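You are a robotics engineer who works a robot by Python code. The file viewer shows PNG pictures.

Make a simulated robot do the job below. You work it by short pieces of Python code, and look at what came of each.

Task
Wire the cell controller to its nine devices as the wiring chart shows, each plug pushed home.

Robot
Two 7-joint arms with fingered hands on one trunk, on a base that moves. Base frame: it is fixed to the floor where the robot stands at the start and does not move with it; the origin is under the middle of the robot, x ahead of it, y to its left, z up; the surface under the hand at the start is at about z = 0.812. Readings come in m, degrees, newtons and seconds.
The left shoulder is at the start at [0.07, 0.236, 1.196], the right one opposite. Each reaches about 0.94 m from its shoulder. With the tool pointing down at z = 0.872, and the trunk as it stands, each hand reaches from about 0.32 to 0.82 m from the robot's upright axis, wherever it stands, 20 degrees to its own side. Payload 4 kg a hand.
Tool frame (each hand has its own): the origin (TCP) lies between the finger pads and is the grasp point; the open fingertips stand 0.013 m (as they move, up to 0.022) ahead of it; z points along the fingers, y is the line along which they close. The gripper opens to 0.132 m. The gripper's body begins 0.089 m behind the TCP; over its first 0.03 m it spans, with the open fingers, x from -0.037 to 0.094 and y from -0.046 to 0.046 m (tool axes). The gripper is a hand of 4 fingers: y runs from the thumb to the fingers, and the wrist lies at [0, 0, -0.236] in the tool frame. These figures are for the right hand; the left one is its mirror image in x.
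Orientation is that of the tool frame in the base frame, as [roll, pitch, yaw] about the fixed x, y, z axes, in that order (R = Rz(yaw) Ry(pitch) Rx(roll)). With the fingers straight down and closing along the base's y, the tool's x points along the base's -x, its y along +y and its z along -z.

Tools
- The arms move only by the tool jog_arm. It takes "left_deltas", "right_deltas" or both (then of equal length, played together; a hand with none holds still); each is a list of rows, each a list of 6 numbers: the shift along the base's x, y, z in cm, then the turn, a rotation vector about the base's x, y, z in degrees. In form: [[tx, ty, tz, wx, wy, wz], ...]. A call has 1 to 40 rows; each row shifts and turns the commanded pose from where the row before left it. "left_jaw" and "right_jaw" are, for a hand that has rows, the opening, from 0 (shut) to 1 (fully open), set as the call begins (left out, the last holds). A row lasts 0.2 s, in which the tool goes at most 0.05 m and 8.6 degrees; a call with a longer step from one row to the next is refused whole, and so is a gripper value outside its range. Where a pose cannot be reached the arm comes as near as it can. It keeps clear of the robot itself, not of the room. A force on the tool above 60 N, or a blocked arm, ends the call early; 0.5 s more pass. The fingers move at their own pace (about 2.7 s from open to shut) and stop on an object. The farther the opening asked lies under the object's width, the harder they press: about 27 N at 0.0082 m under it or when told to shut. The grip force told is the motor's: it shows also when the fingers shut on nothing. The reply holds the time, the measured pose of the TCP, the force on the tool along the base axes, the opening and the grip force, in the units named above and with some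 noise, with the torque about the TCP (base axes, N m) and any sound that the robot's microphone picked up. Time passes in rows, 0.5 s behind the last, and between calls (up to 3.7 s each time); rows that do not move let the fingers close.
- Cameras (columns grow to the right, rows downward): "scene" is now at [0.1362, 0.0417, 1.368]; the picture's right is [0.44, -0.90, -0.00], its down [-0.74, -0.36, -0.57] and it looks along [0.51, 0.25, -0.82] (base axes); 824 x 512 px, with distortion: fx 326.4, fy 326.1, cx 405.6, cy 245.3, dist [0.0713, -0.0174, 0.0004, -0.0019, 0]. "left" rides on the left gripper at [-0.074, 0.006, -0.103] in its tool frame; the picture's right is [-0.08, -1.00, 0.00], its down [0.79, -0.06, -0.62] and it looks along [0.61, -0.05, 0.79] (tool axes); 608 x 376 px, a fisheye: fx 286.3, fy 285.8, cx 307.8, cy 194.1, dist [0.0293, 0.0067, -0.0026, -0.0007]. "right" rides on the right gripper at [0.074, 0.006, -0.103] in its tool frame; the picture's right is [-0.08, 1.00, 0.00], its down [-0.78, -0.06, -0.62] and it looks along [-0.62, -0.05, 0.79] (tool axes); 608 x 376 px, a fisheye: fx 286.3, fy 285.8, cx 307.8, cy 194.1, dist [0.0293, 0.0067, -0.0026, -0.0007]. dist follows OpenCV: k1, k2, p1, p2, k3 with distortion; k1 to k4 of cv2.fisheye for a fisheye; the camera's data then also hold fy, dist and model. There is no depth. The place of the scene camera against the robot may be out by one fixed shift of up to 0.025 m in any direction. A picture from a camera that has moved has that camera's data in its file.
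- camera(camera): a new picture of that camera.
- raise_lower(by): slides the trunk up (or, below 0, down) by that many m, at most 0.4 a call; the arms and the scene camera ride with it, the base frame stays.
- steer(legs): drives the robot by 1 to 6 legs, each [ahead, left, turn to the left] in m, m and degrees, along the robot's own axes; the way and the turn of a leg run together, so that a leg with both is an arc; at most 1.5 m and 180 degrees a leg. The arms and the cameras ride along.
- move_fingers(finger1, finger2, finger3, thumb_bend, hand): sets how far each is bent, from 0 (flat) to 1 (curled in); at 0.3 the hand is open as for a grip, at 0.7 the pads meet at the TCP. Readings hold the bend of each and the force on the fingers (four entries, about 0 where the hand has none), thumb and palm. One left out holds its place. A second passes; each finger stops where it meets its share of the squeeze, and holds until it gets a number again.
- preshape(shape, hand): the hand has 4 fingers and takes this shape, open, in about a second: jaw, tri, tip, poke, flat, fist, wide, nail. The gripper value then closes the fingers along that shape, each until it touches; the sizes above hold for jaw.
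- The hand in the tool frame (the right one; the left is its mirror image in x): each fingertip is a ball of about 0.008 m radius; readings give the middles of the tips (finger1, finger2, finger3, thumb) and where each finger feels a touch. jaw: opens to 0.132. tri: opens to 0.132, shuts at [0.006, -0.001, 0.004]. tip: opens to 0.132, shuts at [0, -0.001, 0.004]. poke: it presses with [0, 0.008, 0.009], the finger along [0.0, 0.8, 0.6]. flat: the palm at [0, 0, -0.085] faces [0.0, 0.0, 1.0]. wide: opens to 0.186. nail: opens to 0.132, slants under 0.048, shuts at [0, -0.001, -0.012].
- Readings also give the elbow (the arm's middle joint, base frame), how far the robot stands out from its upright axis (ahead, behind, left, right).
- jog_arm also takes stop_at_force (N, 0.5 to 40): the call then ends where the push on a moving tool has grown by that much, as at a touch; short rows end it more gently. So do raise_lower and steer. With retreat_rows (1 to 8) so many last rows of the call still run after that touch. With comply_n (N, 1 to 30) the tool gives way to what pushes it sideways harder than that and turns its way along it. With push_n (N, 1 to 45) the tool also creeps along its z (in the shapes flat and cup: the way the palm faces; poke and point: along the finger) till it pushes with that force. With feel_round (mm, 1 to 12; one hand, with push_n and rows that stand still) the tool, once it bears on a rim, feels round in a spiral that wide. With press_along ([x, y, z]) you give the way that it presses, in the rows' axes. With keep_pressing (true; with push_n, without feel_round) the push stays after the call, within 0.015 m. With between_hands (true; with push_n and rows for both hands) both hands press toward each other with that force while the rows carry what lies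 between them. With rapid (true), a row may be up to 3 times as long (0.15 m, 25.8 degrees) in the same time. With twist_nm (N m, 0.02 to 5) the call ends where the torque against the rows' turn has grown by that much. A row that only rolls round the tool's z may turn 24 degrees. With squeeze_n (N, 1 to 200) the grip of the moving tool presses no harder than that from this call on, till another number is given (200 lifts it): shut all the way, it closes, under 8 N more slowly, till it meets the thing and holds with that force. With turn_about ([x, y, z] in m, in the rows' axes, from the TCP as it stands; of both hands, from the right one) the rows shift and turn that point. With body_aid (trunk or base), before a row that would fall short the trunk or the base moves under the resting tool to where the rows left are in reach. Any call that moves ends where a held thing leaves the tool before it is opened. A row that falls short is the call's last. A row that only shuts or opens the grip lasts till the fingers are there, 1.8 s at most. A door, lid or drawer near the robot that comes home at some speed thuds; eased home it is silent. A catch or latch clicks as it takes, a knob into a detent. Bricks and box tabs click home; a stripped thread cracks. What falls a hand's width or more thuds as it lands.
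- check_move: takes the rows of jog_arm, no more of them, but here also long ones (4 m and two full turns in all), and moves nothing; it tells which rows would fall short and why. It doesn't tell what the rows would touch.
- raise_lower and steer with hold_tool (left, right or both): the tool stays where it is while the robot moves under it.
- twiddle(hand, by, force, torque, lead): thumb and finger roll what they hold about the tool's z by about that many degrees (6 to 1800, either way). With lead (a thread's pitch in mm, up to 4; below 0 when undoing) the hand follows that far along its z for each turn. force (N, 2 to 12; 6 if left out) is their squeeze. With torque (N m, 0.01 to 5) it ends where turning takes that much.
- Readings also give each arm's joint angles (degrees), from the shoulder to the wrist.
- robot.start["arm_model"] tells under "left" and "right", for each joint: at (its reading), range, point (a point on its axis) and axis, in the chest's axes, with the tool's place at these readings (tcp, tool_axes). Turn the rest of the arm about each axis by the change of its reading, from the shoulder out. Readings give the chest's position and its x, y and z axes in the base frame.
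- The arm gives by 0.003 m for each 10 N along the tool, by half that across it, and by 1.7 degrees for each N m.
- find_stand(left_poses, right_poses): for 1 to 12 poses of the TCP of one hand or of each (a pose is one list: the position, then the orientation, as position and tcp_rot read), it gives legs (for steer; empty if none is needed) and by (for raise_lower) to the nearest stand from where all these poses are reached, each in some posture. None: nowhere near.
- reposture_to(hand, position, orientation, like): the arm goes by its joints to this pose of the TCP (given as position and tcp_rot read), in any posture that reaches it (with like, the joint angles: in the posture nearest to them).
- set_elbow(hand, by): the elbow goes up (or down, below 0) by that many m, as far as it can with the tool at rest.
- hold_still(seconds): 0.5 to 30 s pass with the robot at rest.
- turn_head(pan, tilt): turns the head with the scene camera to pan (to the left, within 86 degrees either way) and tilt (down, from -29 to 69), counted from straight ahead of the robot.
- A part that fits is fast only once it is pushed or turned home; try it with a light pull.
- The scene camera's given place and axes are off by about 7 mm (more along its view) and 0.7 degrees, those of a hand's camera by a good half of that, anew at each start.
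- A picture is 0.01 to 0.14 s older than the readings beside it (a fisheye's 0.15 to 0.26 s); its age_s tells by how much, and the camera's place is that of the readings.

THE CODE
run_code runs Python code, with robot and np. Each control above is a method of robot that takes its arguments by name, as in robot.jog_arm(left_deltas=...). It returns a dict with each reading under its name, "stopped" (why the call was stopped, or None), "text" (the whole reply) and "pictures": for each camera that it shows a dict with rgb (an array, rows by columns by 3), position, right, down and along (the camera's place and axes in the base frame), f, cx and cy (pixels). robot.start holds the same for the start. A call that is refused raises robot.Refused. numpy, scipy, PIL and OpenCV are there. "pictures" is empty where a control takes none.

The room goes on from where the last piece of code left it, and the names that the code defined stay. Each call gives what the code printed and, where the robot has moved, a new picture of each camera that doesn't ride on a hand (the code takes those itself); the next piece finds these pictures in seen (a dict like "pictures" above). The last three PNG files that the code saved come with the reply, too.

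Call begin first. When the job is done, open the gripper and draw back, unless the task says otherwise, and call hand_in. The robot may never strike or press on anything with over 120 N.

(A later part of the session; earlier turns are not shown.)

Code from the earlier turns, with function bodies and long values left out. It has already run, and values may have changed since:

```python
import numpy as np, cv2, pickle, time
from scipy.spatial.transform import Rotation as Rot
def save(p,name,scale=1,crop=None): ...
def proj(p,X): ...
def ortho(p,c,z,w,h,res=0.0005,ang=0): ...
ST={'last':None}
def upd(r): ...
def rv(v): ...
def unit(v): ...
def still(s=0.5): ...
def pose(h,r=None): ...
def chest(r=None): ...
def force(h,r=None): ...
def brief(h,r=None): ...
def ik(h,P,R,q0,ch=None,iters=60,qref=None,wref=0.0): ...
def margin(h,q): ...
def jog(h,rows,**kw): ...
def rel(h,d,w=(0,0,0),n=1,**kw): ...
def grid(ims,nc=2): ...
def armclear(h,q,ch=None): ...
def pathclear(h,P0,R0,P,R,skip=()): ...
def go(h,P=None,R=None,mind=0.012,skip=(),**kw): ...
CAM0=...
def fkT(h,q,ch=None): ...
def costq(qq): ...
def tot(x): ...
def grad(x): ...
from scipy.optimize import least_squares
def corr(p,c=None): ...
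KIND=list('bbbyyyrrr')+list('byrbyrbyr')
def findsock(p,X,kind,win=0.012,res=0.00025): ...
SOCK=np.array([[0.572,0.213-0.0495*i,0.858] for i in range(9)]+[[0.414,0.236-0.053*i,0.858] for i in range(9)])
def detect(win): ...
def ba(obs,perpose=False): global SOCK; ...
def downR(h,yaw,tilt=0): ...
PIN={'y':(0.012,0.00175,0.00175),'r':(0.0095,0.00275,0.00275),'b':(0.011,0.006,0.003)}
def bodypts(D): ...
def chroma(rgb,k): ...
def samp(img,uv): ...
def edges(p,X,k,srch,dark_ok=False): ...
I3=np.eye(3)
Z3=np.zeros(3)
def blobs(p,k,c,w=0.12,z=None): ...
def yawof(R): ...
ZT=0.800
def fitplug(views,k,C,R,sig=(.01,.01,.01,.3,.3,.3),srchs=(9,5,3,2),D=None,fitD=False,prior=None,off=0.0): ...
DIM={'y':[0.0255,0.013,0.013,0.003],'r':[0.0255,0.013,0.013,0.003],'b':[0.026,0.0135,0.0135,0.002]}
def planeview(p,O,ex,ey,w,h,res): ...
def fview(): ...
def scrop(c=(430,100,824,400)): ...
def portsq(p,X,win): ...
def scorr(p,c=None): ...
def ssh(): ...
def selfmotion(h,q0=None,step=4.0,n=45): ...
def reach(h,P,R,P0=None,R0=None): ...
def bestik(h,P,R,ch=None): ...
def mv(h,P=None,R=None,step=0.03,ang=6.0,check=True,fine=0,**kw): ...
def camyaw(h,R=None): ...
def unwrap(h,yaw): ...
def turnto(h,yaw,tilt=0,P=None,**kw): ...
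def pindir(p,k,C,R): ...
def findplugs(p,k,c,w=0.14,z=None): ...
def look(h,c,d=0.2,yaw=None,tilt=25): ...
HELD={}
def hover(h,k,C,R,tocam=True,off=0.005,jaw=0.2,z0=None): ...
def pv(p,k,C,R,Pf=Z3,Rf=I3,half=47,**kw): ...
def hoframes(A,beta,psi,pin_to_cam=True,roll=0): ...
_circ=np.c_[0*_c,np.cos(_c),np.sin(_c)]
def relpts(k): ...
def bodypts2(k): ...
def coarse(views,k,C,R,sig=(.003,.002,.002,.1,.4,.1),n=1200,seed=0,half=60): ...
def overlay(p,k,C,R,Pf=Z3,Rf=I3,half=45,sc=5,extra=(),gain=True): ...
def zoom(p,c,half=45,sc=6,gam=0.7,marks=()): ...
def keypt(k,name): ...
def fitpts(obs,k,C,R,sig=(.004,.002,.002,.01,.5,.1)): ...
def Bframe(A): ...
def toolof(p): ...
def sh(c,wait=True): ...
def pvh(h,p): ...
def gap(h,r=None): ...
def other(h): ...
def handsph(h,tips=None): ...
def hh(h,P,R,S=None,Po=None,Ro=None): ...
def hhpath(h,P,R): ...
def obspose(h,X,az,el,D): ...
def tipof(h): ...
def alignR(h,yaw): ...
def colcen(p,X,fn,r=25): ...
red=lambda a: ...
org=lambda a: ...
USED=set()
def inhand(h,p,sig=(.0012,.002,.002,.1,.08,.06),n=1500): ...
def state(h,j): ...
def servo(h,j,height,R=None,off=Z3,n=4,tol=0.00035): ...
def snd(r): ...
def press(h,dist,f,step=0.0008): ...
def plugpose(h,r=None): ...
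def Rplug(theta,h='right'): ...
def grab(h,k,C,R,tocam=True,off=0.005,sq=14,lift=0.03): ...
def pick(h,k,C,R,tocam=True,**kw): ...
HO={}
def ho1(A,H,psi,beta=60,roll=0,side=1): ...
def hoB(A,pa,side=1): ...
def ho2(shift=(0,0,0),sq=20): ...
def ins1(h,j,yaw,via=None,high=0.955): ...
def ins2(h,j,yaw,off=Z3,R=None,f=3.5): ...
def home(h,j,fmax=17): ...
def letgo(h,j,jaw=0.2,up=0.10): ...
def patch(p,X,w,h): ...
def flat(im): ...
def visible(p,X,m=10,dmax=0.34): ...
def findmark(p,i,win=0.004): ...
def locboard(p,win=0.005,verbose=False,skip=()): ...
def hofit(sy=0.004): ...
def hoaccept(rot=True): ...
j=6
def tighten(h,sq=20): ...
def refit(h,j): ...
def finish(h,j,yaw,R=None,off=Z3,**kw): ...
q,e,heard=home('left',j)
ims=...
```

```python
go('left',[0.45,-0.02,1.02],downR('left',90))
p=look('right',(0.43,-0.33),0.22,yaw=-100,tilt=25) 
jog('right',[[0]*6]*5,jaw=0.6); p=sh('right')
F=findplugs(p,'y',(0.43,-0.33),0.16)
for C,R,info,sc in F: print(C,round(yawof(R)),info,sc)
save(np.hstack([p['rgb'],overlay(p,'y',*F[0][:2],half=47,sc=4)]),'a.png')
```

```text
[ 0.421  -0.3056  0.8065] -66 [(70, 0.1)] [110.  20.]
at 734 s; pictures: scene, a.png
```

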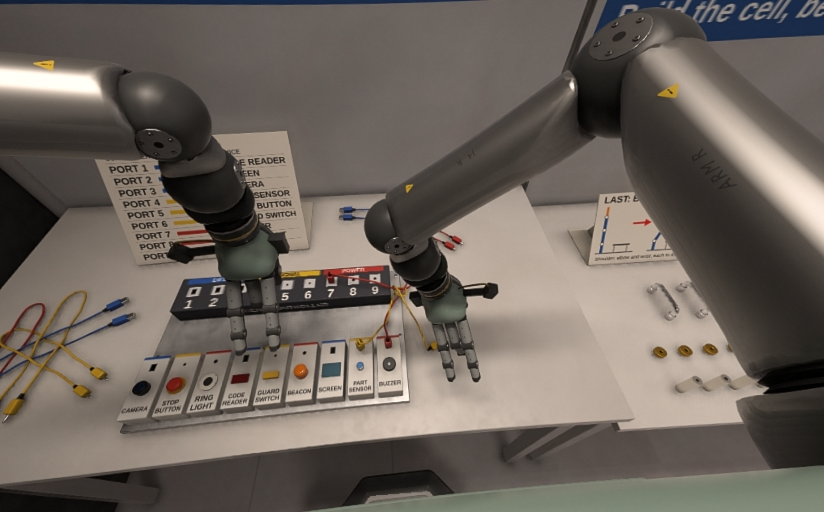

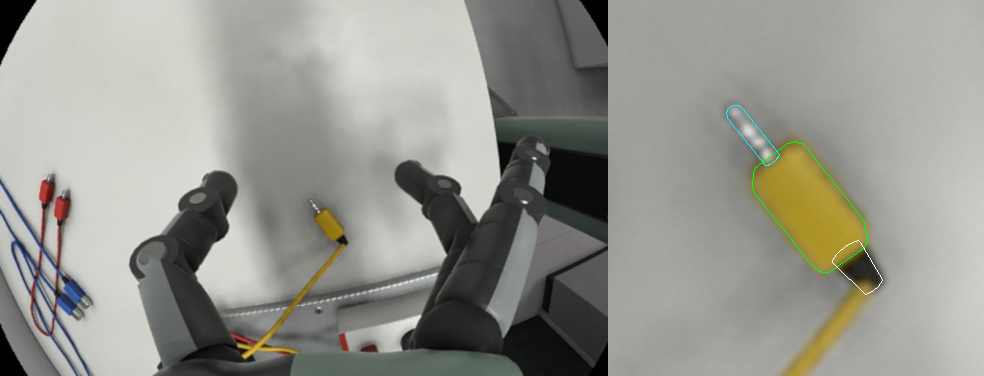

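```python
src=open('lib18.py').read(); g_=src[src.index('def grab'):src.index('def pick')]
g_=g_.replace("""    p=sh(h); P,Rr=p['tool']; print('touch z'""","""    for i in range(2):
        if sh(h)['tool'][0][2]>0.8157+dz: r=rel(h,[0,0,-0.004],n=5,stop_at_force=3.0)
    p=sh(h); P,Rr=p['tool']; print('touch z'""").replace("Ct[2]=0.0062","Ct[2]=0.0062+max(0,P[2]-0.815-dz)")
lib22=g_+r'''
def refit(h,j):
    q,js,e=state(h,j); k,C0,R0=HELD[h]
    al=C0[2]-np.sign(CAM0[h][1][0])*C0[0]*0.79/0.62; HELD[h]=[k,np.array([0,C0[1],al]),R0]
    Ct,Rt,info,C1,R1=inhand(h,q,sig=(.0005,.0015,.0015,.1,.08,.06)); HELD[h]=[k,Ct,Rt]; print('holds',Ct,Rt[:,0].round(3),Rt[:,1].round(2),info,'board',js); return q
def ins1(h,j,yaw,via=None,high=0.955):
    k=HELD[h][0]; assert KIND[j]==k and j not in USED
    R=downR(h,yaw); P=SOCK[j]+[0,0,0.012]-R@tipof(h); P0=pose(h)[0]
    for V in via or []:
        assert hhpath(h,V,R)>0.01
        turnto(h,yaw,0,V,step=0.015,ang=4)
    assert hhpath(h,[P[0],P[1],high],R)>0.01
    if via: 
        d=np.array([P[0],P[1],high])-pose(h)[0]; r=rel(h,d,n=int(np.linalg.norm(d)/0.008)+1,stop_at_force=3)
        if r['stopped']: raise RuntimeError('lead tight? %s'%force(h))
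    else: turnto(h,yaw,0,[P[0],P[1],high],step=0.015,ang=4)
    r=rel(h,P-pose(h)[0],n=8,stop_at_force=3)
    if r['stopped']: print('stopped on the way down',force(h).round(1),r[h+'_finger forces'])
    q=refit(h,j); print('F',force(h).round(1))
    return [pv(q,*HELD[h],*q['tool'],extra=[SOCK[j]])]
def finish(h,j,yaw,R=None,off=Z3,**kw):
    q,e=ins2(h,j,yaw,R=R,off=off); z0=e[2]
    for i in range(3):
        if e[2]<-0.0035: break
        r=rel(h,[0,0,-0.0015],n=2); q,js,e=state(h,j); print('  probe',(e*1000).round(1),force(h).round(1))
        if force(h)[2]>6.5: break
    ims=[pv(q,*HELD[h],*q['tool'],extra=[SOCK[j]])]
    if e[2]<-0.003:
        q,e,heard=home(h,j)
        if heard: ims=letgo(h,j,**kw)
        else: ims=[pv(q,*HELD[h],*q['tool'],extra=[SOCK[j]])]
    save(np.hstack(ims),'a.png',0.8)
def stage(A,k,C,R,H,psi,tocam=True,jaw=0.19,off=0.005,**kw):
    C,R,p1=hover(A,k,C,R,tocam,jaw=jaw); p2=grab(A,k,C,R,tocam,off=off)
    ims=[overlay(p1,k,C,R,half=47,sc=2),overlay(p2,*HELD[A],*p2['tool'],half=47,sc=2)]
    ho1(A,H,psi,**kw); hoshow(ims)
def hoshow(ims=()):
    o=hofit(); a=np.hstack([HO['pb']['rgb'][:,60:548],o[0],o[1]]+([np.vstack(ims)] if len(ims) else [])); save(a,'a.png',0.9)
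'''
open('lib22.py','w').write(lib22); exec(lib22)
stage('right','y',*F[0][:2],[0.54,-0.22,0.99],-45)
```

```text
hover [ 0.4208 -0.3053  0.8066] -66.2 moved [-0.0001  0.0003  0.    ] [(67, 0.18)]
touch z 0.8143 xy err [0.0003 0.0001] [0.0, 0.2, 0.1, 0.1, 0.0, 0.0]
grip 0.0258 [0.0, 12.0, 0.0, 0.0, 12.2, 0.0]
in hand [-0.0039 -0.0009  0.0061] [ 1.   -0.01  0.03] [ 0.03  0.02 -1.  ] [(61, 0.28)]
A holds [-0.0042 -0.0005  0.0057] [ 0.99 -0.08  0.11] [(51, 0.22)]
B at [ -1.9  -1.6 -23.4]
B sees shift [-0.1 -0.3 -1. ] turn [ 4.8  0.8 -6. ]
at 764 s; pictures: scene, a.png
```

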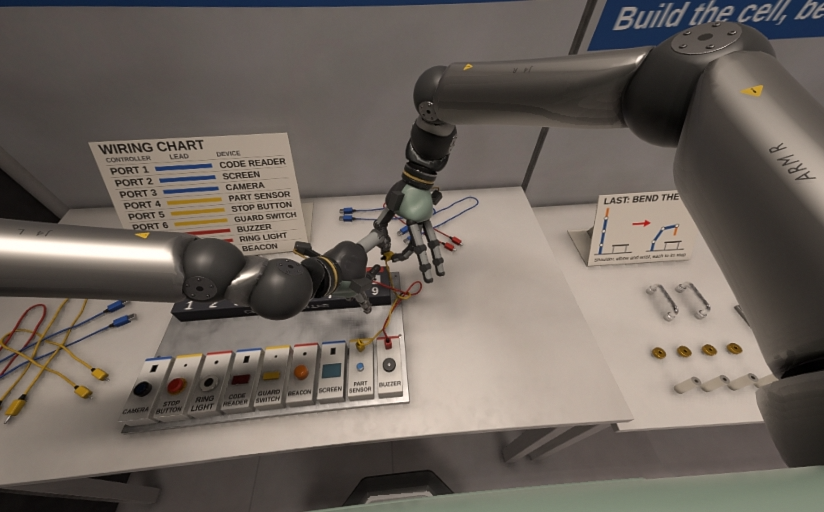

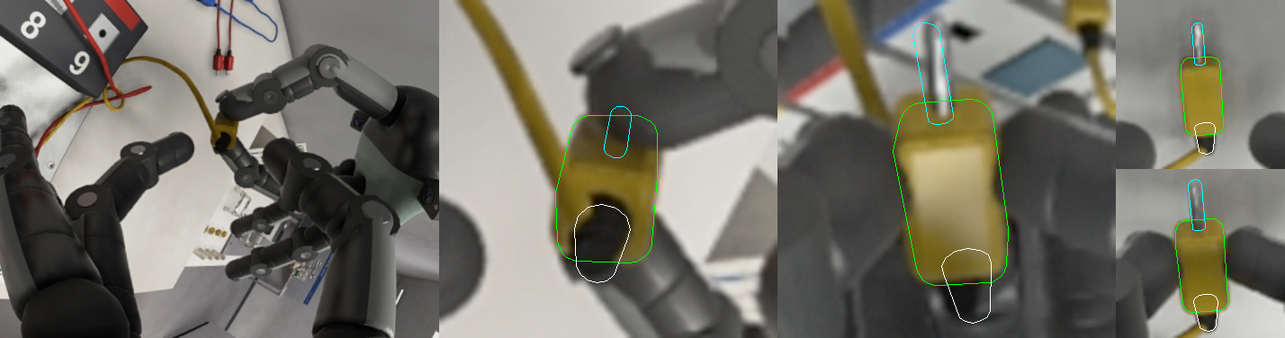

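```python
ims=ho2(shift=(0,0,-0.0005))
go('right',[0.62,-0.42,1.0])
j=3; ims2=ins1('left',j,165,via=[[0.52,-0.16,0.985],[0.51,-0.02,0.96]])
save(np.hstack(ims+ims2),'a.png',0.9)
```

```text
B grip 0.0248 [0.1, 18.8, 0.1, 0.1, 19.1, 0.0] [None, [0.0004, 0.0065, 0.0045], None, [0.0, -0.0064, 0.0043]] [ 0.2 -0.2  0.1]
B holds [-0.0004  0.0002  0.0069] [0.094 0.035 0.995] [-0.11  0.99 -0.02] [(35, 0.29)]
holds [-0.0001 -0.0006  0.0069] [ 0.037 -0.048  0.998] [-0.2   0.98  0.05] [(39, 0.31)] board 14
F [-0.4  0.3  0.2]
at 798 s; pictures: scene, a.png
```

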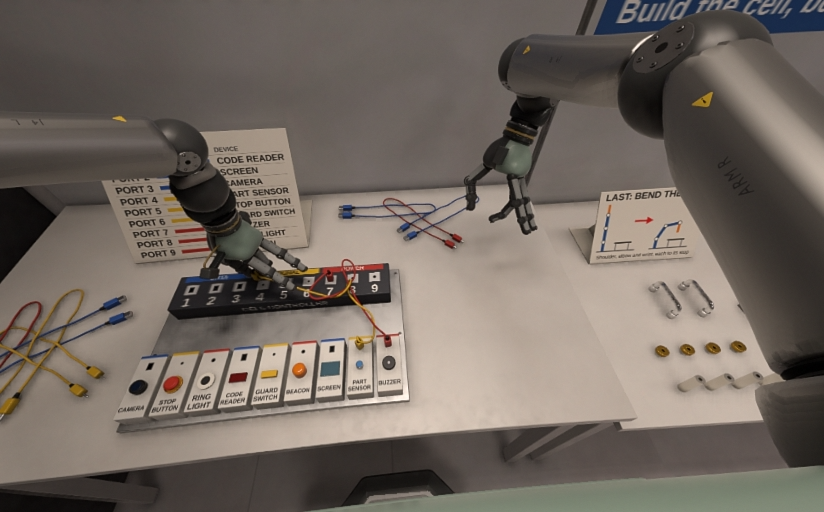

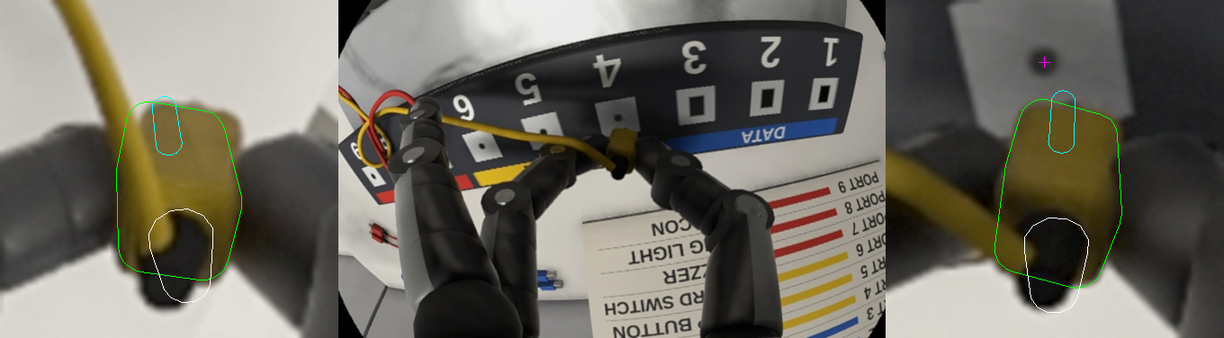

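```python
q,js,e=state('left',j); k,Ct,Rt=HELD['left']; ims=[zoom(q,(312,172),45,5,0.55)]
for i in range(2):
    C1,R1=coarse([(q,*q['tool'])],k,np.array([0,0,0.0075]),rv([5,0,0])@Rplug(90,'left'),sig=(.0005,.0015,.0015,.1,.06,.06),n=3000,seed=i); print(C1,R1[:,0],R1[:,1])
ims.append(overlay(q,k,C1,R1,*q['tool'],half=45,sc=5)); save(np.hstack(ims),'a.png')
```

```text
[-0.0001 -0.0008  0.0073] [ 0.0446 -0.1107  0.9929] [0.03   0.9935 0.1095]
[-0.0001 -0.0008  0.0073] [ 0.0439 -0.1101  0.993 ] [0.0308 0.9936 0.1088]
at 798 s; pictures: scene, a.png
```

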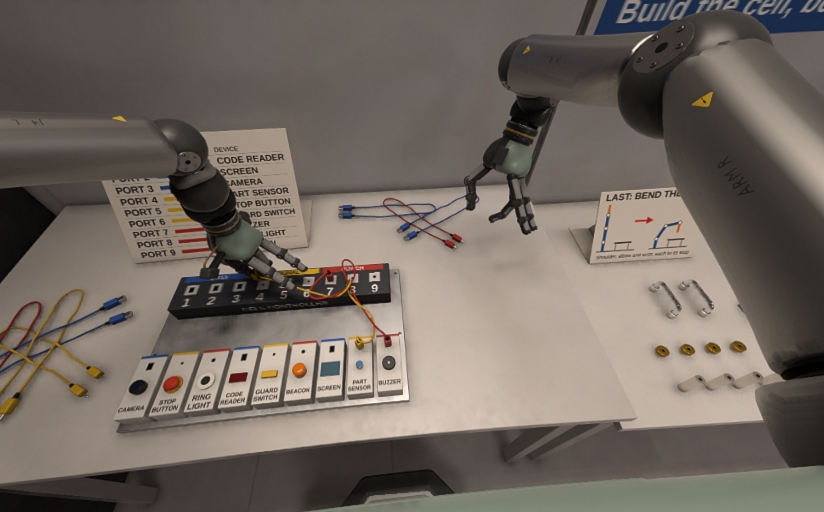

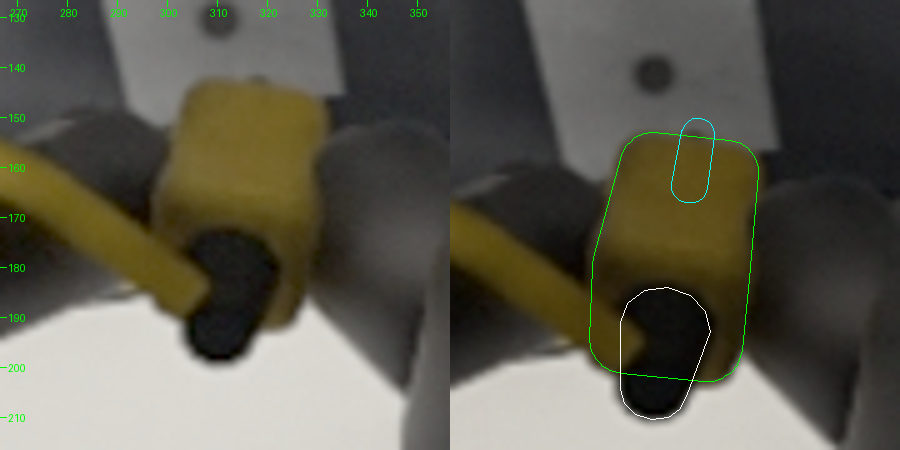

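```python
lib23=r'''
def refit(h,j):
    q,js,e=state(h,j); k,C0,R0=HELD[h]; R1=rv([4.5,0,0])@Rplug(90,h); C1=np.array([0,0,0.0075])
    C1,R1=coarse([(q,*q['tool'])],k,C1,R1,sig=(.0005,.0015,.0025,.1,.08,.07),n=3000)
    HELD[h]=[k,C1,R1]; print('holds',C1,R1[:,0].round(3),R1[:,1].round(2),'board',js); return q
'''
open('lib23.py','w').write(lib23); exec(lib23)
HELD['left']=['y',C1,rv([0,0.7,0])@R1]; print(HELD['left'][2][:,0])
finish('left',j,165)
```

```text
[ 0.056  -0.1101  0.9923]
 servo [ 1.39  4.33 12.56] 7.2 14
 servo [ 0.25 -0.22  2.47] 0.4 13
 press 6.4 mm F [-0.4  1.9  1.4] stopped in row 9 (left hand): the force on the tool changed  []
 tip [ 0.1 -0.5 -3.3] [-0.4  1.7  1. ] 12
  probe [ 0.6 -0.3 -3.9] [-0.7  1.   3.8]
   [ 0.3 -0.3 -6.6] [-0.4  1.2  2.8] []
   [ 0.4 -0.2 -7.8] [-0.9  1.7  6.1] []
   [ 0.5 -0.1 -9.1] [-1.6  1.9 10.2] []
   [  0.5   0.  -10.5] [-2.4  2.  13.3] []
   [  0.2   0.2 -14.2] [-2.2  2.  12.4] ['heard: snap']
released [] None
at 821 s; pictures: scene, a.png
```

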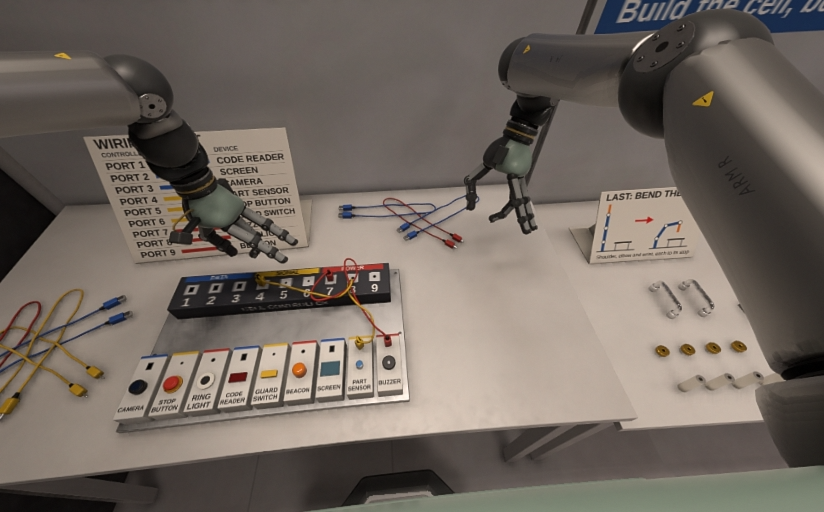

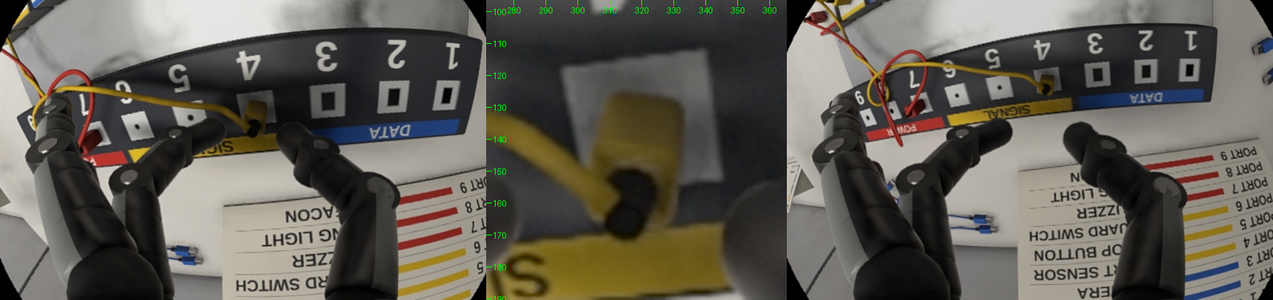

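```python
go('left',[0.45,0.08,1.02],downR('left',120))
jog('right',[[0]*6]*3,jaw=1.0)
turnto('right',0,0,[0.50,-0.42,1.05]); pb_=sh('right')
turnto('right',180,0,[0.60,-0.30,1.0]); go('right',[0.69,-0.27,0.93],downR('right',180,5)); brief('right')
p=sh('right'); PF=p
for k in 'br':
    for C,R,info,sc in findplugs(p,k,(0.8,-0.26),0.42): print(k,C,round(yawof(R)),info,sc)
save(ortho(p,(0.82,-0.27),0.803,0.50,0.28,0.0005)[0],'a.png')
save(np.hstack([pb_['rgb'],planeview(pb_,np.array([0.1,-0.2,0.85]),np.array([-1.,0,0]),np.array([0,0,-1.]),0.6,0.75,0.002)[:376].repeat(1,0) if False else pb_['rgb']*0])[:,:608],'b.png')
```

```text
Traceback (most recent call last):
  File "code83", line 5, in <module>
    turnto('right',180,0,[0.60,-0.30,1.0]); go('right',[0.69,-0.27,0.93],downR('right',180,5)); brief('right')
                                            ~~^^^^^^^^^^^^^^^^^^^^^^^^^^^^^^^^^^^^^^^^^^^^^^^^
RuntimeError: unreachable: (5 rows) right hand would fall short: row 5 (row 5: joint 3 at its end (1 is at the shoulder); short by 0.007 m and 0.0 degrees; another posture of the arm reaches the last pose; with body_aid the robot looks for a place from which the rows are in reach)
at 837 s; pictures: scene
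```

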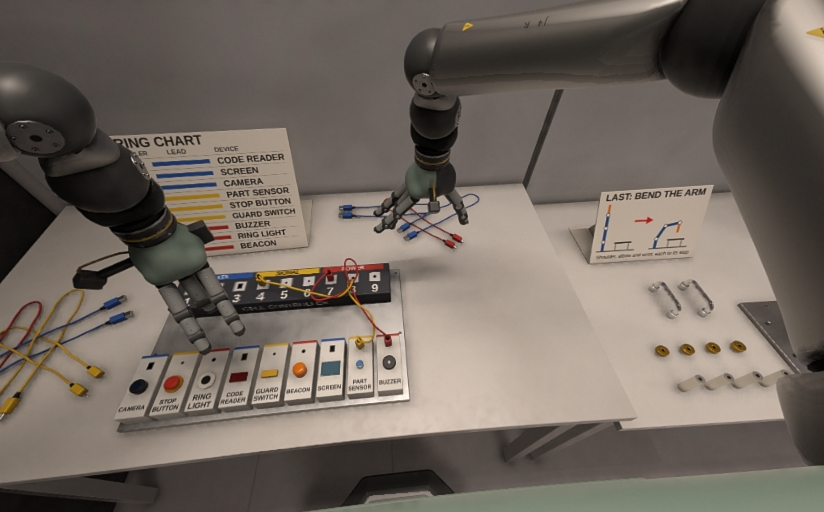

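```python
go('right',[0.66,-0.27,0.95],downR('right',180,-5)); brief('right')
p=sh('right'); PF=p
for k in 'br':
    for C,R,info,sc in findplugs(p,k,(0.8,-0.26),0.42): print(k,C,round(yawof(R)),info,sc)
save(ortho(p,(0.82,-0.27),0.803,0.50,0.28,0.0005)[0],'a.png')
im=planeview(pb_,np.array([0.05,-0.2,0.8]),np.array([-1.,0,0]),np.array([0,0,-1.]),0.6,0.75,0.002).copy()
for u in (0,0.1,0.2,0.26): cv2.line(im,(int(150-(u-0.05)/0.002),0),(int(150-(u-0.05)/0.002),375),(0,255,0),1)
cv2.line(im,(0,187),(300,187),(0,255,0),1)
save(grid([pb_['rgb'],im]),'b.png')
```

```text
R t 837.9 p [ 0.6607 -0.2711  0.9512] z [ 0.09 -0.01 -1.  ] y [ 0.    1.   -0.01] F [-0.5 -0.4  0.1] w 0.1317 g 0.0 q [99, 6, -120, 63, -65, 16, 60] stop: None
b [ 0.7692 -0.2675  0.8067] 126 [(70, 0.11)] [99. 46.]
b [ 0.7362 -0.285   0.8067] 120 [(70, 0.2)] [102.  41.]
b [ 0.8347 -0.1074  0.8068] 25 [(27, 0.39)] [76. 78.]
b [ 0.8618 -0.1016  0.8067] -90 [(45, 0.08)] [37. 53.]
r [ 0.6955 -0.3831  0.8065] -132 [(70, 0.09)] [140.  32.]
r [ 0.7144 -0.4066  0.8065] -135 [(70, 0.08)] [147.  36.]
r [ 0.6048 -0.0494  0.8065] 178 [(25, 0.12)] [150. 156.]
at 838 s; pictures: scene, a.png, b.png
```

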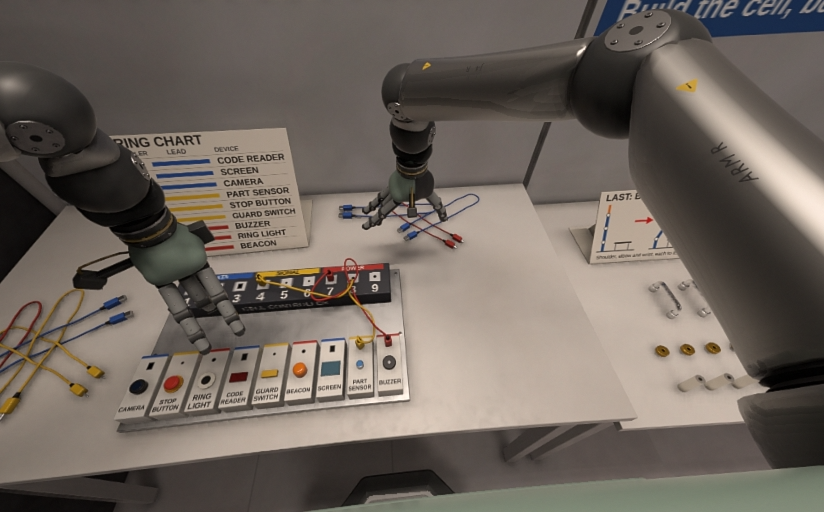

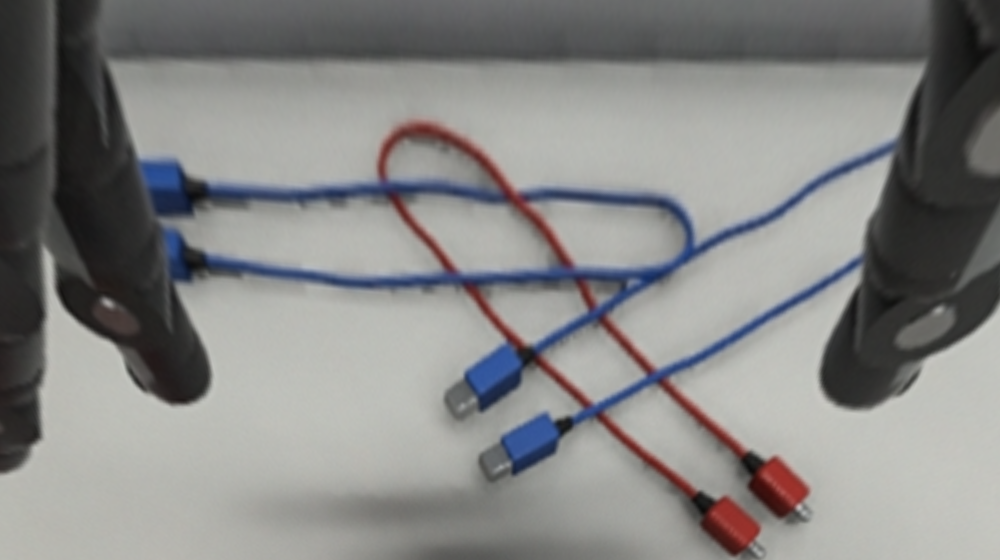

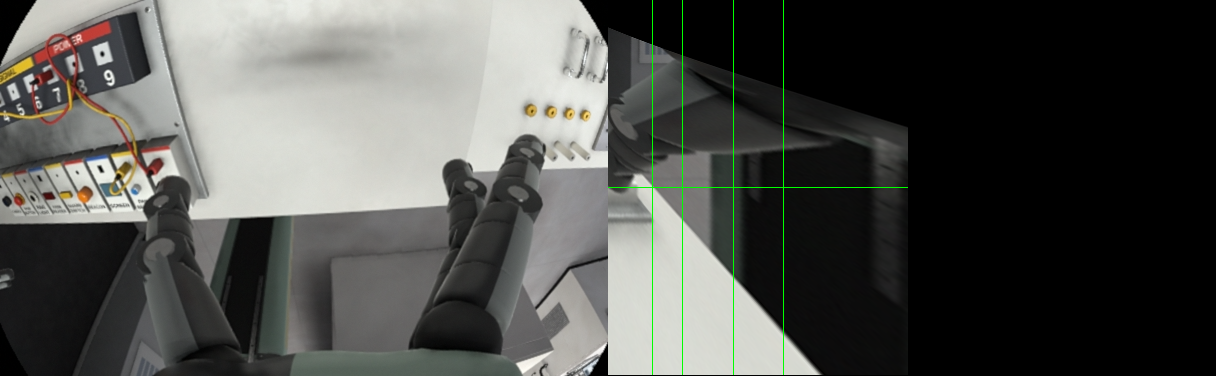

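```python
def bestik(h,P,R,ch=None):
    out=[]
    for q7 in (-120,-40,40,120):
        for s in ([100,35,-120,100,-60,5],[85,10,-110,50,-60,20]):
            q,e=ik(h,P,R,s+[q7],ch,40)
            if e<1e-3 and q[2]<0: out.append(q); break
        if len(out)>1: break
    if not out: return None
    L=sum([selfmotion(h,q,8,8) for q in out[:2]],[]); L=[q for q in L if q[2]<-40] or L
    return max(L,key=lambda q:margin(h,q).min())
C0,RC0=chest()
T=[('right',[0.769,-0.2675,0.815],downR('right',126)),('right',[0.769,-0.2675,0.90],downR('right',126)),('right',[0.835,-0.10,0.815],downR('right',90)),('left',[0.835,-0.10,0.815],downR('left',90)),('left',[0.41,-0.091,0.87],downR('left',180)),('left',[0.41,-0.091,0.96],downR('left',180)),('left',[0.572,0.171,0.88],downR('left',0)),('left',[0.56,-0.27,0.97],hoframes('right',60,-45)[2]),('right',[0.56,-0.27,0.97],hoframes('right',60,-45)[1])]
for du,dz in [(0,-0.15),(0.06,0),(0.06,-0.1),(0.1,-0.05),(0.16,-0.05)]:
    ch=(C0+[du,0,dz],RC0); print(du,dz,[None if q is None else int(margin(h,q).min()) for h,P,R in T for q in [bestik(h,P,R,ch)]])
```

```text
0 -0.15 [None, None, None, None, 18, 17, 14, 22, 20]
0.06 0 [None, None, None, None, 18, 10, 22, 21, 27]
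0.06 -0.1 [None, 0, None, None, 10, 6, 14, 13, 26]
0.1 -0.05 [17, 18, None, None, 7, 1, 18, 11, 29]
0.16 -0.05 [23, 20, None, 19, None, None, 15, 4, 30]
at 838 s; pictures: none, as the robot has not moved
```

```python
lib24=r'''
def base_to(u,v,**kw):
    C,RC=chest(); d=np.array([u,v,0])-C*[1,1,0]; a=RC[:,0].copy(); a[2]=0; a=unit(a); l=np.array([-a[1],a[0],0])
    for h in ('left','right'):
        if kw.get('hold_tool') in (h,'both'): continue
        P,R=pose(h); c=pathclear(h,P,R,P+d,R); assert c[0]>0.03,(h,c)
        c=armclear(h,ST['last'][h+'_joint angles'],(C+d,RC)); assert c[0]>0.03,(h,c)
    r=upd(robot.steer(legs=[[float(d@a),float(d@l),0]],**kw)); print('base',chest()[0].round(3),r['robot x, y, heading'],r['stopped'],snd(r)); return r
'''
open('lib24.py','w').write(lib24); exec(lib24)
go('right',[0.55,-0.30,0.98],downR('right',150)); go('left',[0.40,0.08,1.04])
base_to(0.135,-0.2)
C,R=findplugs(PF,'b',(0.7362,-0.285))[0][:2]
C,R,p1=hover('right','b',C,R,jaw=0.18); brief('right')
save(pv(p1,'b',C,R),'a.png')
```

```text
base [ 0.136 -0.2    1.31 ] [0.1959, -0.138, 22.1] None []
hover [ 0.7381 -0.2869  0.8068] 118.5 moved [ 0.0019 -0.0018  0.    ] [(53, 0.21)]
R t 848.8 p [ 0.7337 -0.2808  0.8482] z [ 0.    0.01 -1.  ] y [0.87 0.5  0.01] F [-0.2 -0.2  0.3] w 0.0235 g 0.1 q [88, 10, -115, 67, -65, 7, 119] stop: None
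at 849 s; pictures: scene, a.png
```

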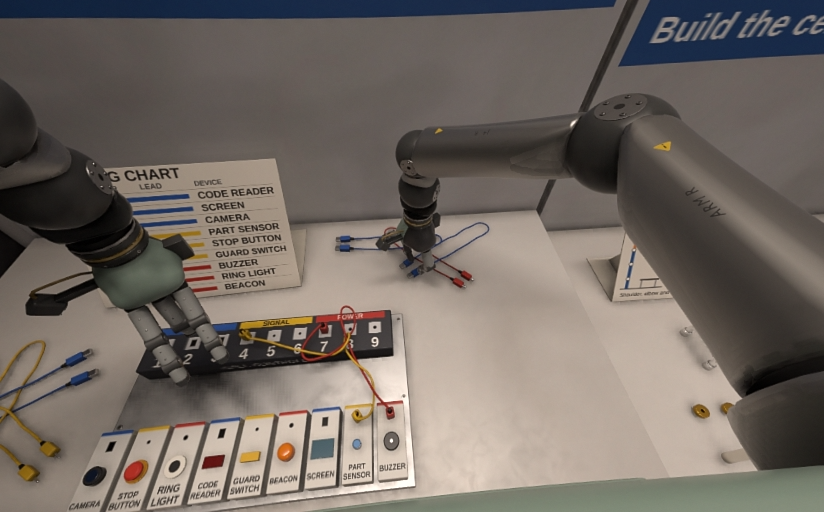

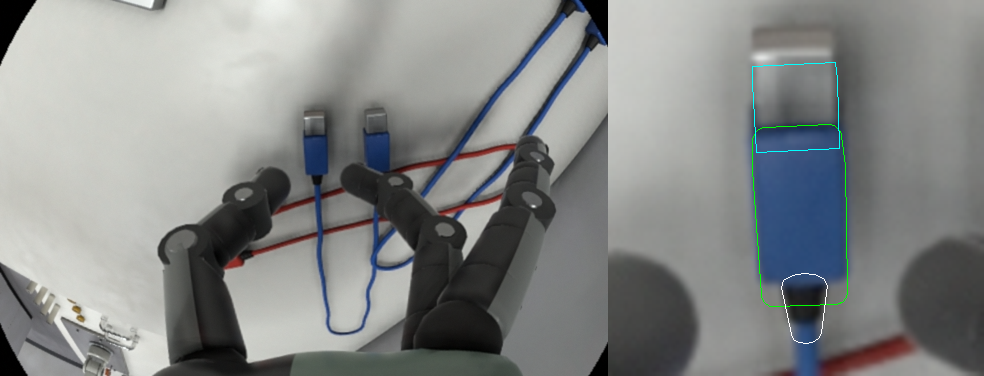

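```python
Pn,Rn=pose('right'); go('right',Pn+[0,0,0.012]+R[:,0]*0.004,downR('right',118.5,33)); p2=sh('right')
go('right',Pn+[0,0,0.02]+R[:,0]*0.02,downR('right',118.5,-22)); p3=sh('right'); go('right',Pn,Rn)
save(np.hstack([zoom(v,C+R[:,0]*0.006,42,5,0.8) for v in (p1,p2,p3)]),'a.png')
```

```text
at 856 s; pictures: scene, a.png
```

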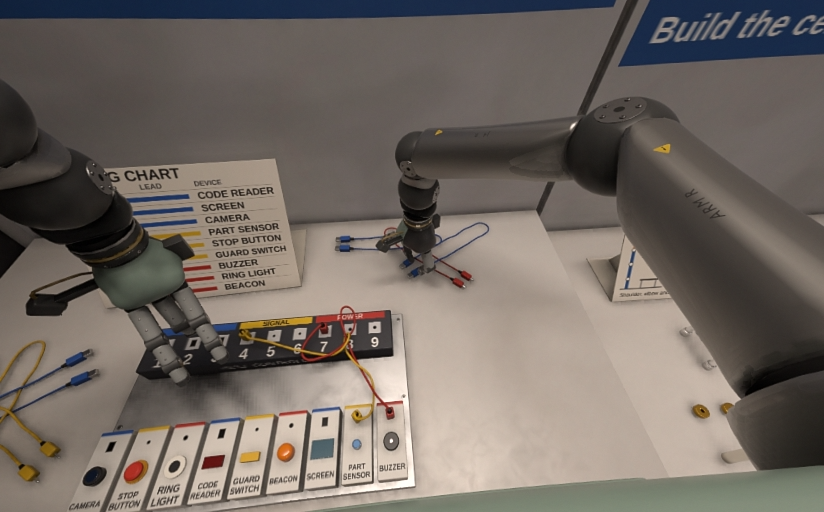

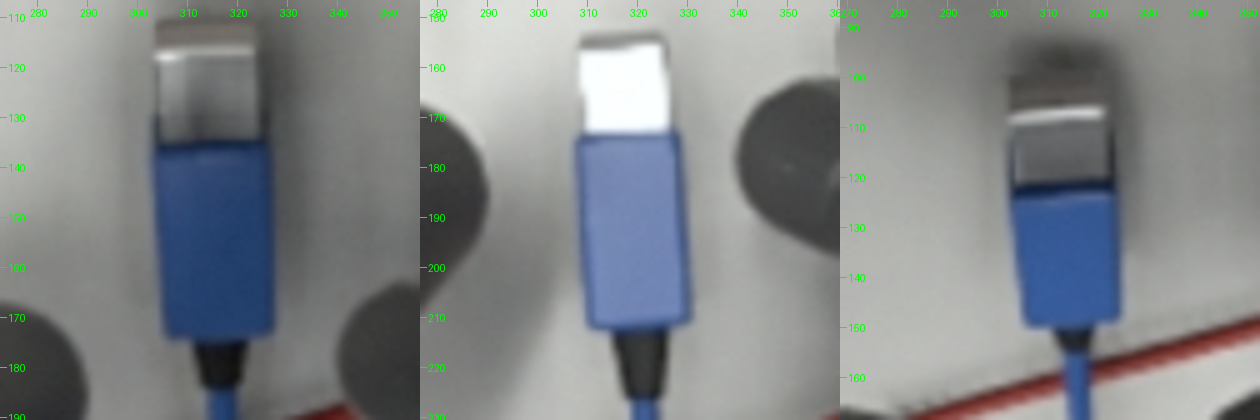

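```python
OB=[(p1,'fb',(313.5,110.3)),(p1,'ft',(313.5,116.8)),(p1,'j',(314.5,134.5)),(p1,'bf',(314.7,137)),(p1,'br',(316,173.7)),(p1,'e',(316.7,184)),
(p2,'ft',(317,154.3)),(p2,'bf',(318,173.3)),(p2,'br',(320.3,211.3)),(p2,'e',(321.6,226.3)),(p2,'wl',(308.7,192)),(p2,'wr',(329.7,192)),(p2,'sl',(308.7,163)),(p2,'sr',(326.4,163)),
(p3,'fb',(311.5,99.5)),(p3,'ft',(311.7,106.8)),(p3,'j',(313,121)),(p3,'bf',(313.3,123.7)),(p3,'br',(315,149.7)),(p3,'e',(315.6,154.7))]
def f(x):
    L,H,l,t,W,w,rl=x[4:11]; Rr=rv([0,0,x[3]]); K={'fb':[L/2+l,0,-t/2],'ft':[L/2+l,0,t/2],'j':[L/2,0,t/2],'bf':[L/2,0,H/2],'br':[-L/2,0,H/2],'e':[-L/2-rl,0,0.002],'wl':[0,W/2,H/2-0.001],'wr':[0,-W/2,H/2-0.001],'sl':[L/2+l/2,w/2,t/2],'sr':[L/2+l/2,-w/2,t/2]}
    o=x[11:].reshape(3,2); ix={id(p1):0,id(p2):1,id(p3):2}
    return np.r_[np.concatenate([proj(p,x[:3]+Rr@K[n])[0]-uv+o[ix[id(p)]] for p,n,uv in OB]),o.ravel()*0.3,(x[2]-H/2-0.8005)/0.002]
s=least_squares(f,np.r_[C,118.5,.026,.013,.012,.007,.0135,.012,.009,np.zeros(6)],x_scale=np.r_[[.001]*3,1,[.001]*7,np.ones(6)]); print(s.x[:4],(s.x[4:11]*1000).round(1),s.x[11:].round(1),np.abs(s.fun).max())
```

```text
[  0.7364  -0.2832   0.8069 118.2544] [25.4 12.5 11.9  7.5 13.8 11.6 10.9] [-0.7 -1.1 -0.5 -1.1  1.5  0.9] 1.1352739648255092
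at 856 s; pictures: none, as the robot has not moved
```

```python
DIM['b']=[0.0256,0.0135,0.013,0.001]; PIN['b']=(0.012,0.0059,0.00375)
src=open('lib12.py').read(); c_=src[src.index('def coarse'):src.index('_ov=overlay')]
c_=c_.replace("BQ=np.vstack([B,Q]); nb=len(B)","N_=pinpts(k); BQ=np.vstack([B,Q,N_]); nb=len(B); nq=nb+len(Q)")
c_=c_.replace("wr=0.5*np.clip((45-g)/20,0,1)-0.6*np.clip((g-55)/30,0,1)","wr=0.5*np.clip((45-g)/20,0,1)-0.6*np.clip((g-55)/30,0,1); wr=np.stack([wr,-0.4*m])")
c_=c_.replace("order=[(uv[:nb],1),(uv[nb:],2)]","order=[(uv[:nb],1),(uv[nb:nq],2)]")
c_=c_.replace("            for u,v in order:","            order=order+[(uv[nq:],3)] if (cp-C)@Rx[:,0]>DIM[k][0]/2 else order\n            for u,v in order:")
c_=c_.replace("wr[L==2].sum()","wr[0][L==2].sum()+wr[1][L==3].sum()")
lib25=r'''
def pinpts(k):
    l,a,b=PIN[k]; x=DIM[k][0]/2
    if k=='b': return np.array([[xx,s1*a,s2*b] for xx in(x,x+l) for s1 in(-1,1) for s2 in(-1,1)])
    return np.vstack([_circ*a+[x,0,0],_circ*a+[x+l-a,0,0],[[x+l,0,0]]])
'''+c_+r'''
def inhand(h,p,sig=(.0012,.002,.002,.1,.08,.06),n=2500):
    k,Ct,Rt=HELD[h]; V=[(p,*p['tool'])]
    C1,R1=coarse(V,k,Ct,Rt,sig=sig,n=n); return C1,R1,'',C1,R1
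def hover(h,k,C,R,tocam=True,off=0.005,jaw=0.2,z0=None):
    yaw=yawof(R)+(0 if tocam else 180); G=C+off*R[:,0]; dz=C[2]-0.0065-ZT
    turnto(h,yaw,0,[G[0],G[1],z0 or max(0.90,min(pose(h)[0][2],0.95))],jaw=jaw)
    go(h,[G[0],G[1],0.848+dz],downR(h,yaw),mind=0.004,fine=1); p=sh(h)
    C2,R2=coarse([(p,Z3,I3)],k,C,R,sig=(.004,.004,.0002,.01,.01,.12),n=2000)
    print('hover',C2,round(yawof(R2),1),'moved',(C2-C).round(4)); return C2,R2,p
'''
open('lib25.py','w').write(lib25); exec(lib25)
C=np.array([0.7364,-0.2832,0.8067]); R=rv([0,0,118.3])
C,R,p1=hover('right','b',C,R,jaw=0.18); p2=grab('right','b',C,R)
ims=[overlay(p1,'b',C,R,half=47,sc=4),overlay(p2,*HELD['right'],*p2['tool'],half=47,sc=4)]
go('right',[0.68,-0.30,0.88],downR('right',140),step=0.012); go('right',[0.58,-0.30,0.90],downR('right',180),step=0.012)
save(np.hstack(ims+[sh('right')['rgb']]),'a.png',0.9)
```

```text
hover [ 0.7365 -0.2852  0.8067] 117.9 moved [ 0.0001 -0.002   0.    ]
touch z 0.8144 xy err [-0.0004 -0.0002] [0.0, 0.1, 0.1, 0.0, 0.1, 0.0]
grip 0.0255 [0.0, 12.5, 0.1, 0.0, 12.5, 0.0]
in hand [-0.003   0.0001  0.0062] [ 1.   -0.01  0.04] [ 0.04  0.01 -1.  ]
at 875 s; pictures: scene, a.png
```

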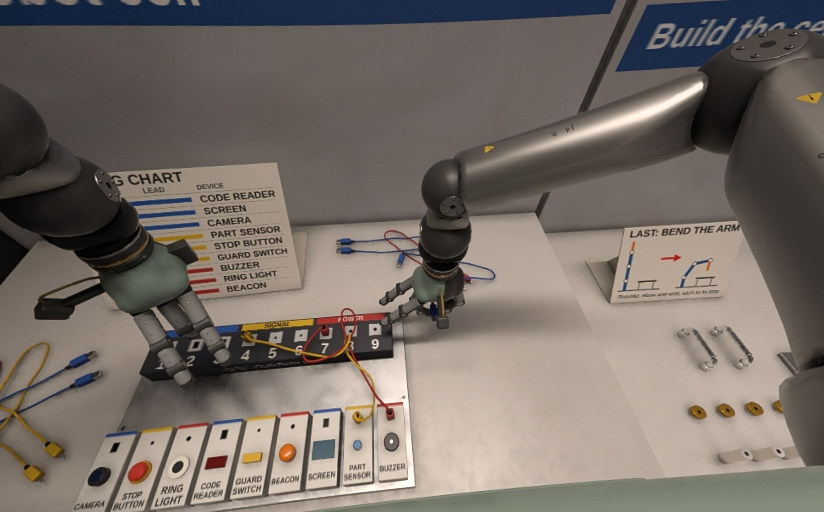

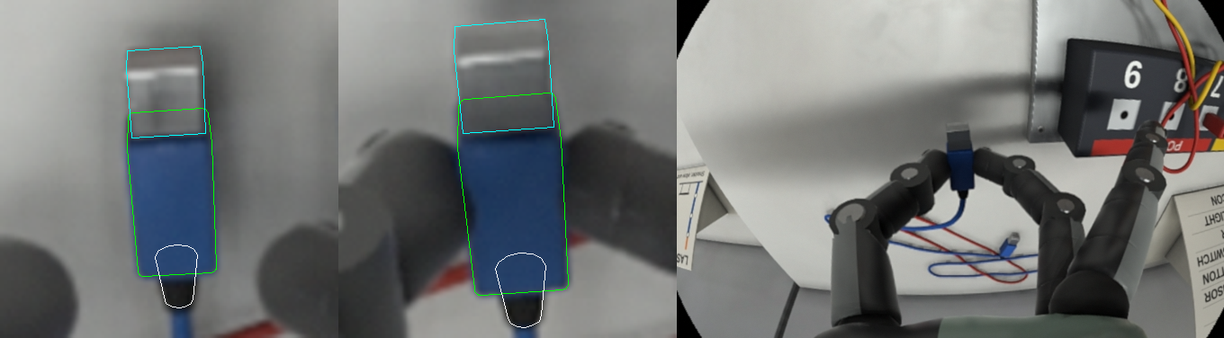

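```python
go('right',[0.60,-0.35,0.95],step=0.015)
base_to(0.02,-0.2)
go('left',[0.45,0.03,1.03],downR('left',90))
ho1('right',[0.52,-0.30,0.97],-45); hoshow()
```

```text
base [ 0.019 -0.2    1.316] [0.0853, -0.1809, 21.8] None []
A holds [-0.0038  0.0004  0.0061] [ 1.   -0.01  0.01] 
B at [  0.5  -1.3 -23.2]
B sees shift [-0.2 -0.9  0.8] turn [ 1.5  1.  -0.3]
at 899 s; pictures: scene, a.png
```

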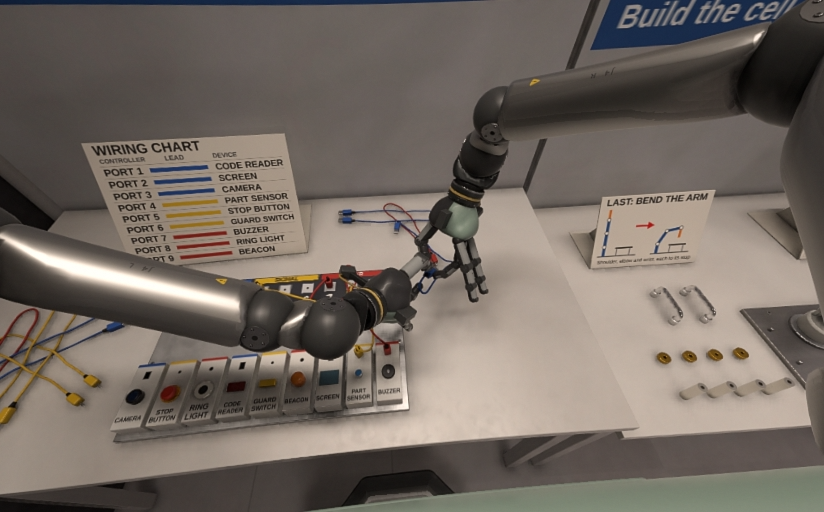

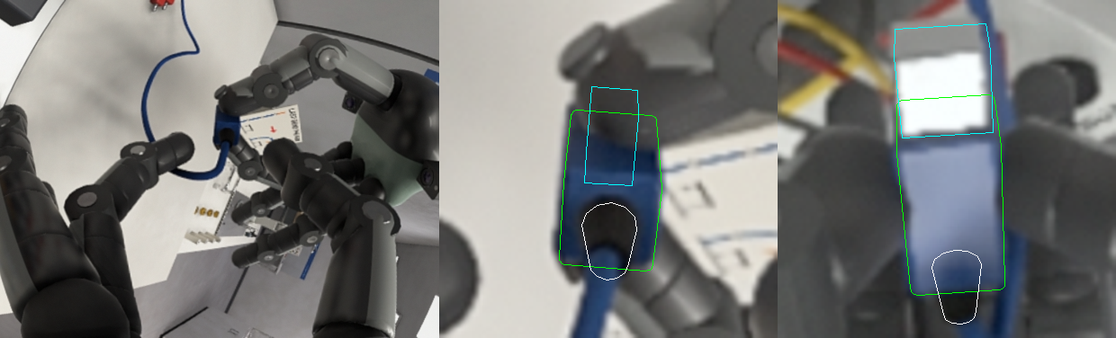

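```python
ims=ho2(shift=(0,-0.0005,0.0005))
go('right',[0.62,-0.45,1.02])
j=15; ims2=ins1('left',j,179.85,via=[[0.46,-0.24,0.97]])
save(np.hstack(ims+ims2),'a.png',0.9); brief('left')
```

```text
B grip 0.0247 [0.1, 17.6, 0.0, 0.0, 18.3, 0.1] [None, [-0.0002, 0.0076, 0.0047], None, [-0.0001, -0.0061, 0.0028]] [ 0.4 -0.1  0.1]
B holds [-0.0002  0.0002  0.0104] [-0.012 -0.029  0.999] [-0.08  1.    0.03] 
holds [-0.0003  0.0001  0.0102] [-0.033 -0.084  0.996] [0.03 1.   0.09] board 8
F [-0.2  0.5 -0.5]
L t 939.2 p [ 0.4117 -0.0926  0.8984] z [-0.01  0.01 -1.  ] y [-0.01 -1.   -0.01] F [-0.2  0.5 -0.5] w 0.1041 g 17.9 q [95, 24, -120, 119, -63, -9, 91] stop: None
at 939 s; pictures: scene, a.png
```

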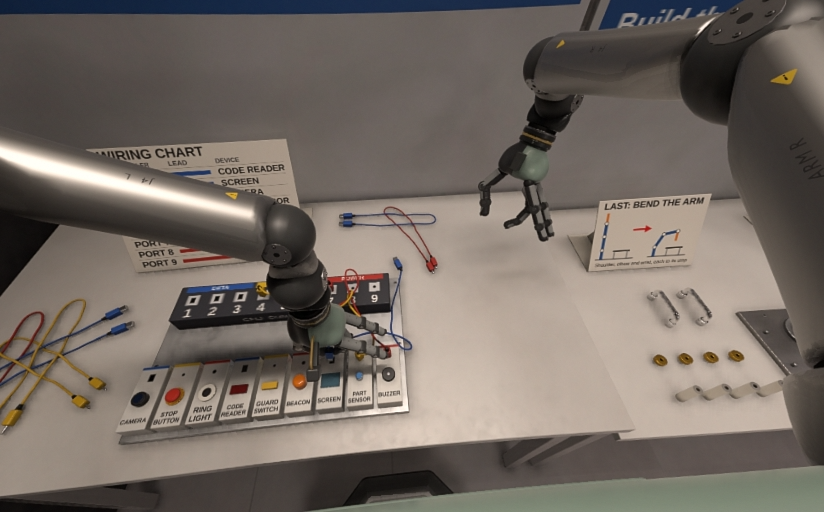

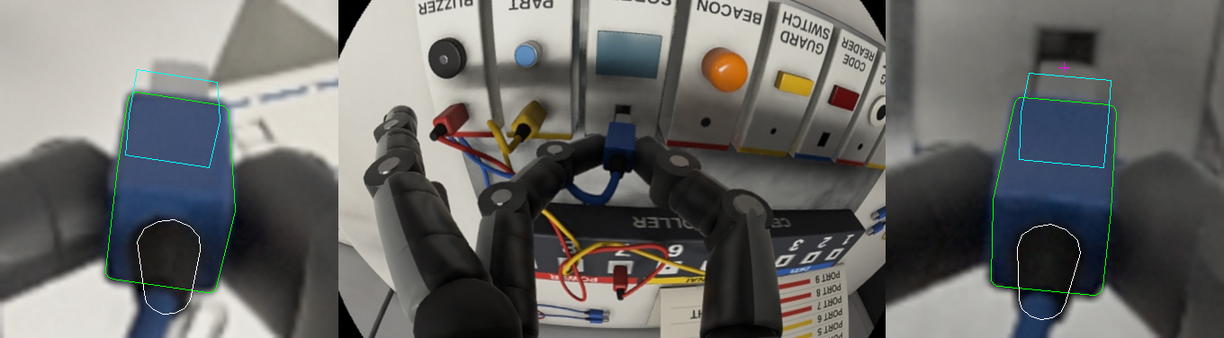

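```python
lib26=r'''
def Rheld(h,k,tx=4.5): return rv([tx,0,0])@Rplug(90,h)@(rv([90,0,0]) if k=='b' else I3)
def refit(h,j):
    q,js,e=state(h,j); k,C0,R0=HELD[h]; R1=Rheld(h,k); C1=np.array([0,0,0.008])
    C1,R1=coarse([(q,*q['tool'])],k,C1,R1,sig=(.0005,.0015,.0025,.04 if k=='b' else .1,.08,.08),n=3000)
    HELD[h]=[k,C1,R1]; print('holds',C1,R1[:,0].round(3),R1[:,1].round(3),'board',js); return q
def alignR(h,yaw):
    k,Ct,Rt=HELD[h]; R=downR(h,yaw); d=R@Rt[:,0]; a=np.cross(d,[0,0,-1.]); s=np.linalg.norm(a)
    R=Rot.from_rotvec(a/max(s,1e-9)*np.arcsin(s)).as_matrix()@R
    if k=='b':
        w=R@Rt[:,1]; an=(np.degrees(np.arctan2(w[1],w[0]))+0.14+90)%180-90; R=rv([0,0,-an])@R
    return R
'''
open('lib26.py','w').write(lib26); exec(lib26)
q=refit('left',j); save(overlay(q,*HELD['left'],*q['tool'],half=45,sc=6,extra=[SOCK[j]]),'b.png')
finish('left',j,180)
```

```text
holds [-0.0003  0.0003  0.01  ] [-0.017 -0.071  0.997] [-1.    -0.    -0.017] board 9
 servo [-0.9  -0.34 14.33] 4.5 8
 servo [0.94 0.69 2.58] 0.3 8
 servo [ 0.05 -0.43  3.01] 0.0 8
 servo [0.23 0.46 3.2 ] 0.0 8
 press 7.8 mm F [ 1.1 -0.5  0.5]  []
 tip [ 0.1 -0.  -4.3] [ 0.5 -0.4  0.2] 6
   [ 0.2  0.3 -5.9] [ 1.3 -0.8  4.2] []
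   [ 0.8 -0.2 -8.7] [0.4 0.1 5.3] []
   [ 0.7  0.  -9.9] [0.8 0.  8.2] []
   [  0.9  -0.1 -13. ] [ 0.4 -0.   8.8] []
   [  0.9   0.  -15.4] [ 1.1  0.8 10.9] ['heard: snap']
   [  1.3  -0.1 -15.9] [ 1.4  2.  14.9] []
released [] None
at 973 s; pictures: scene, b.png, a.png
```

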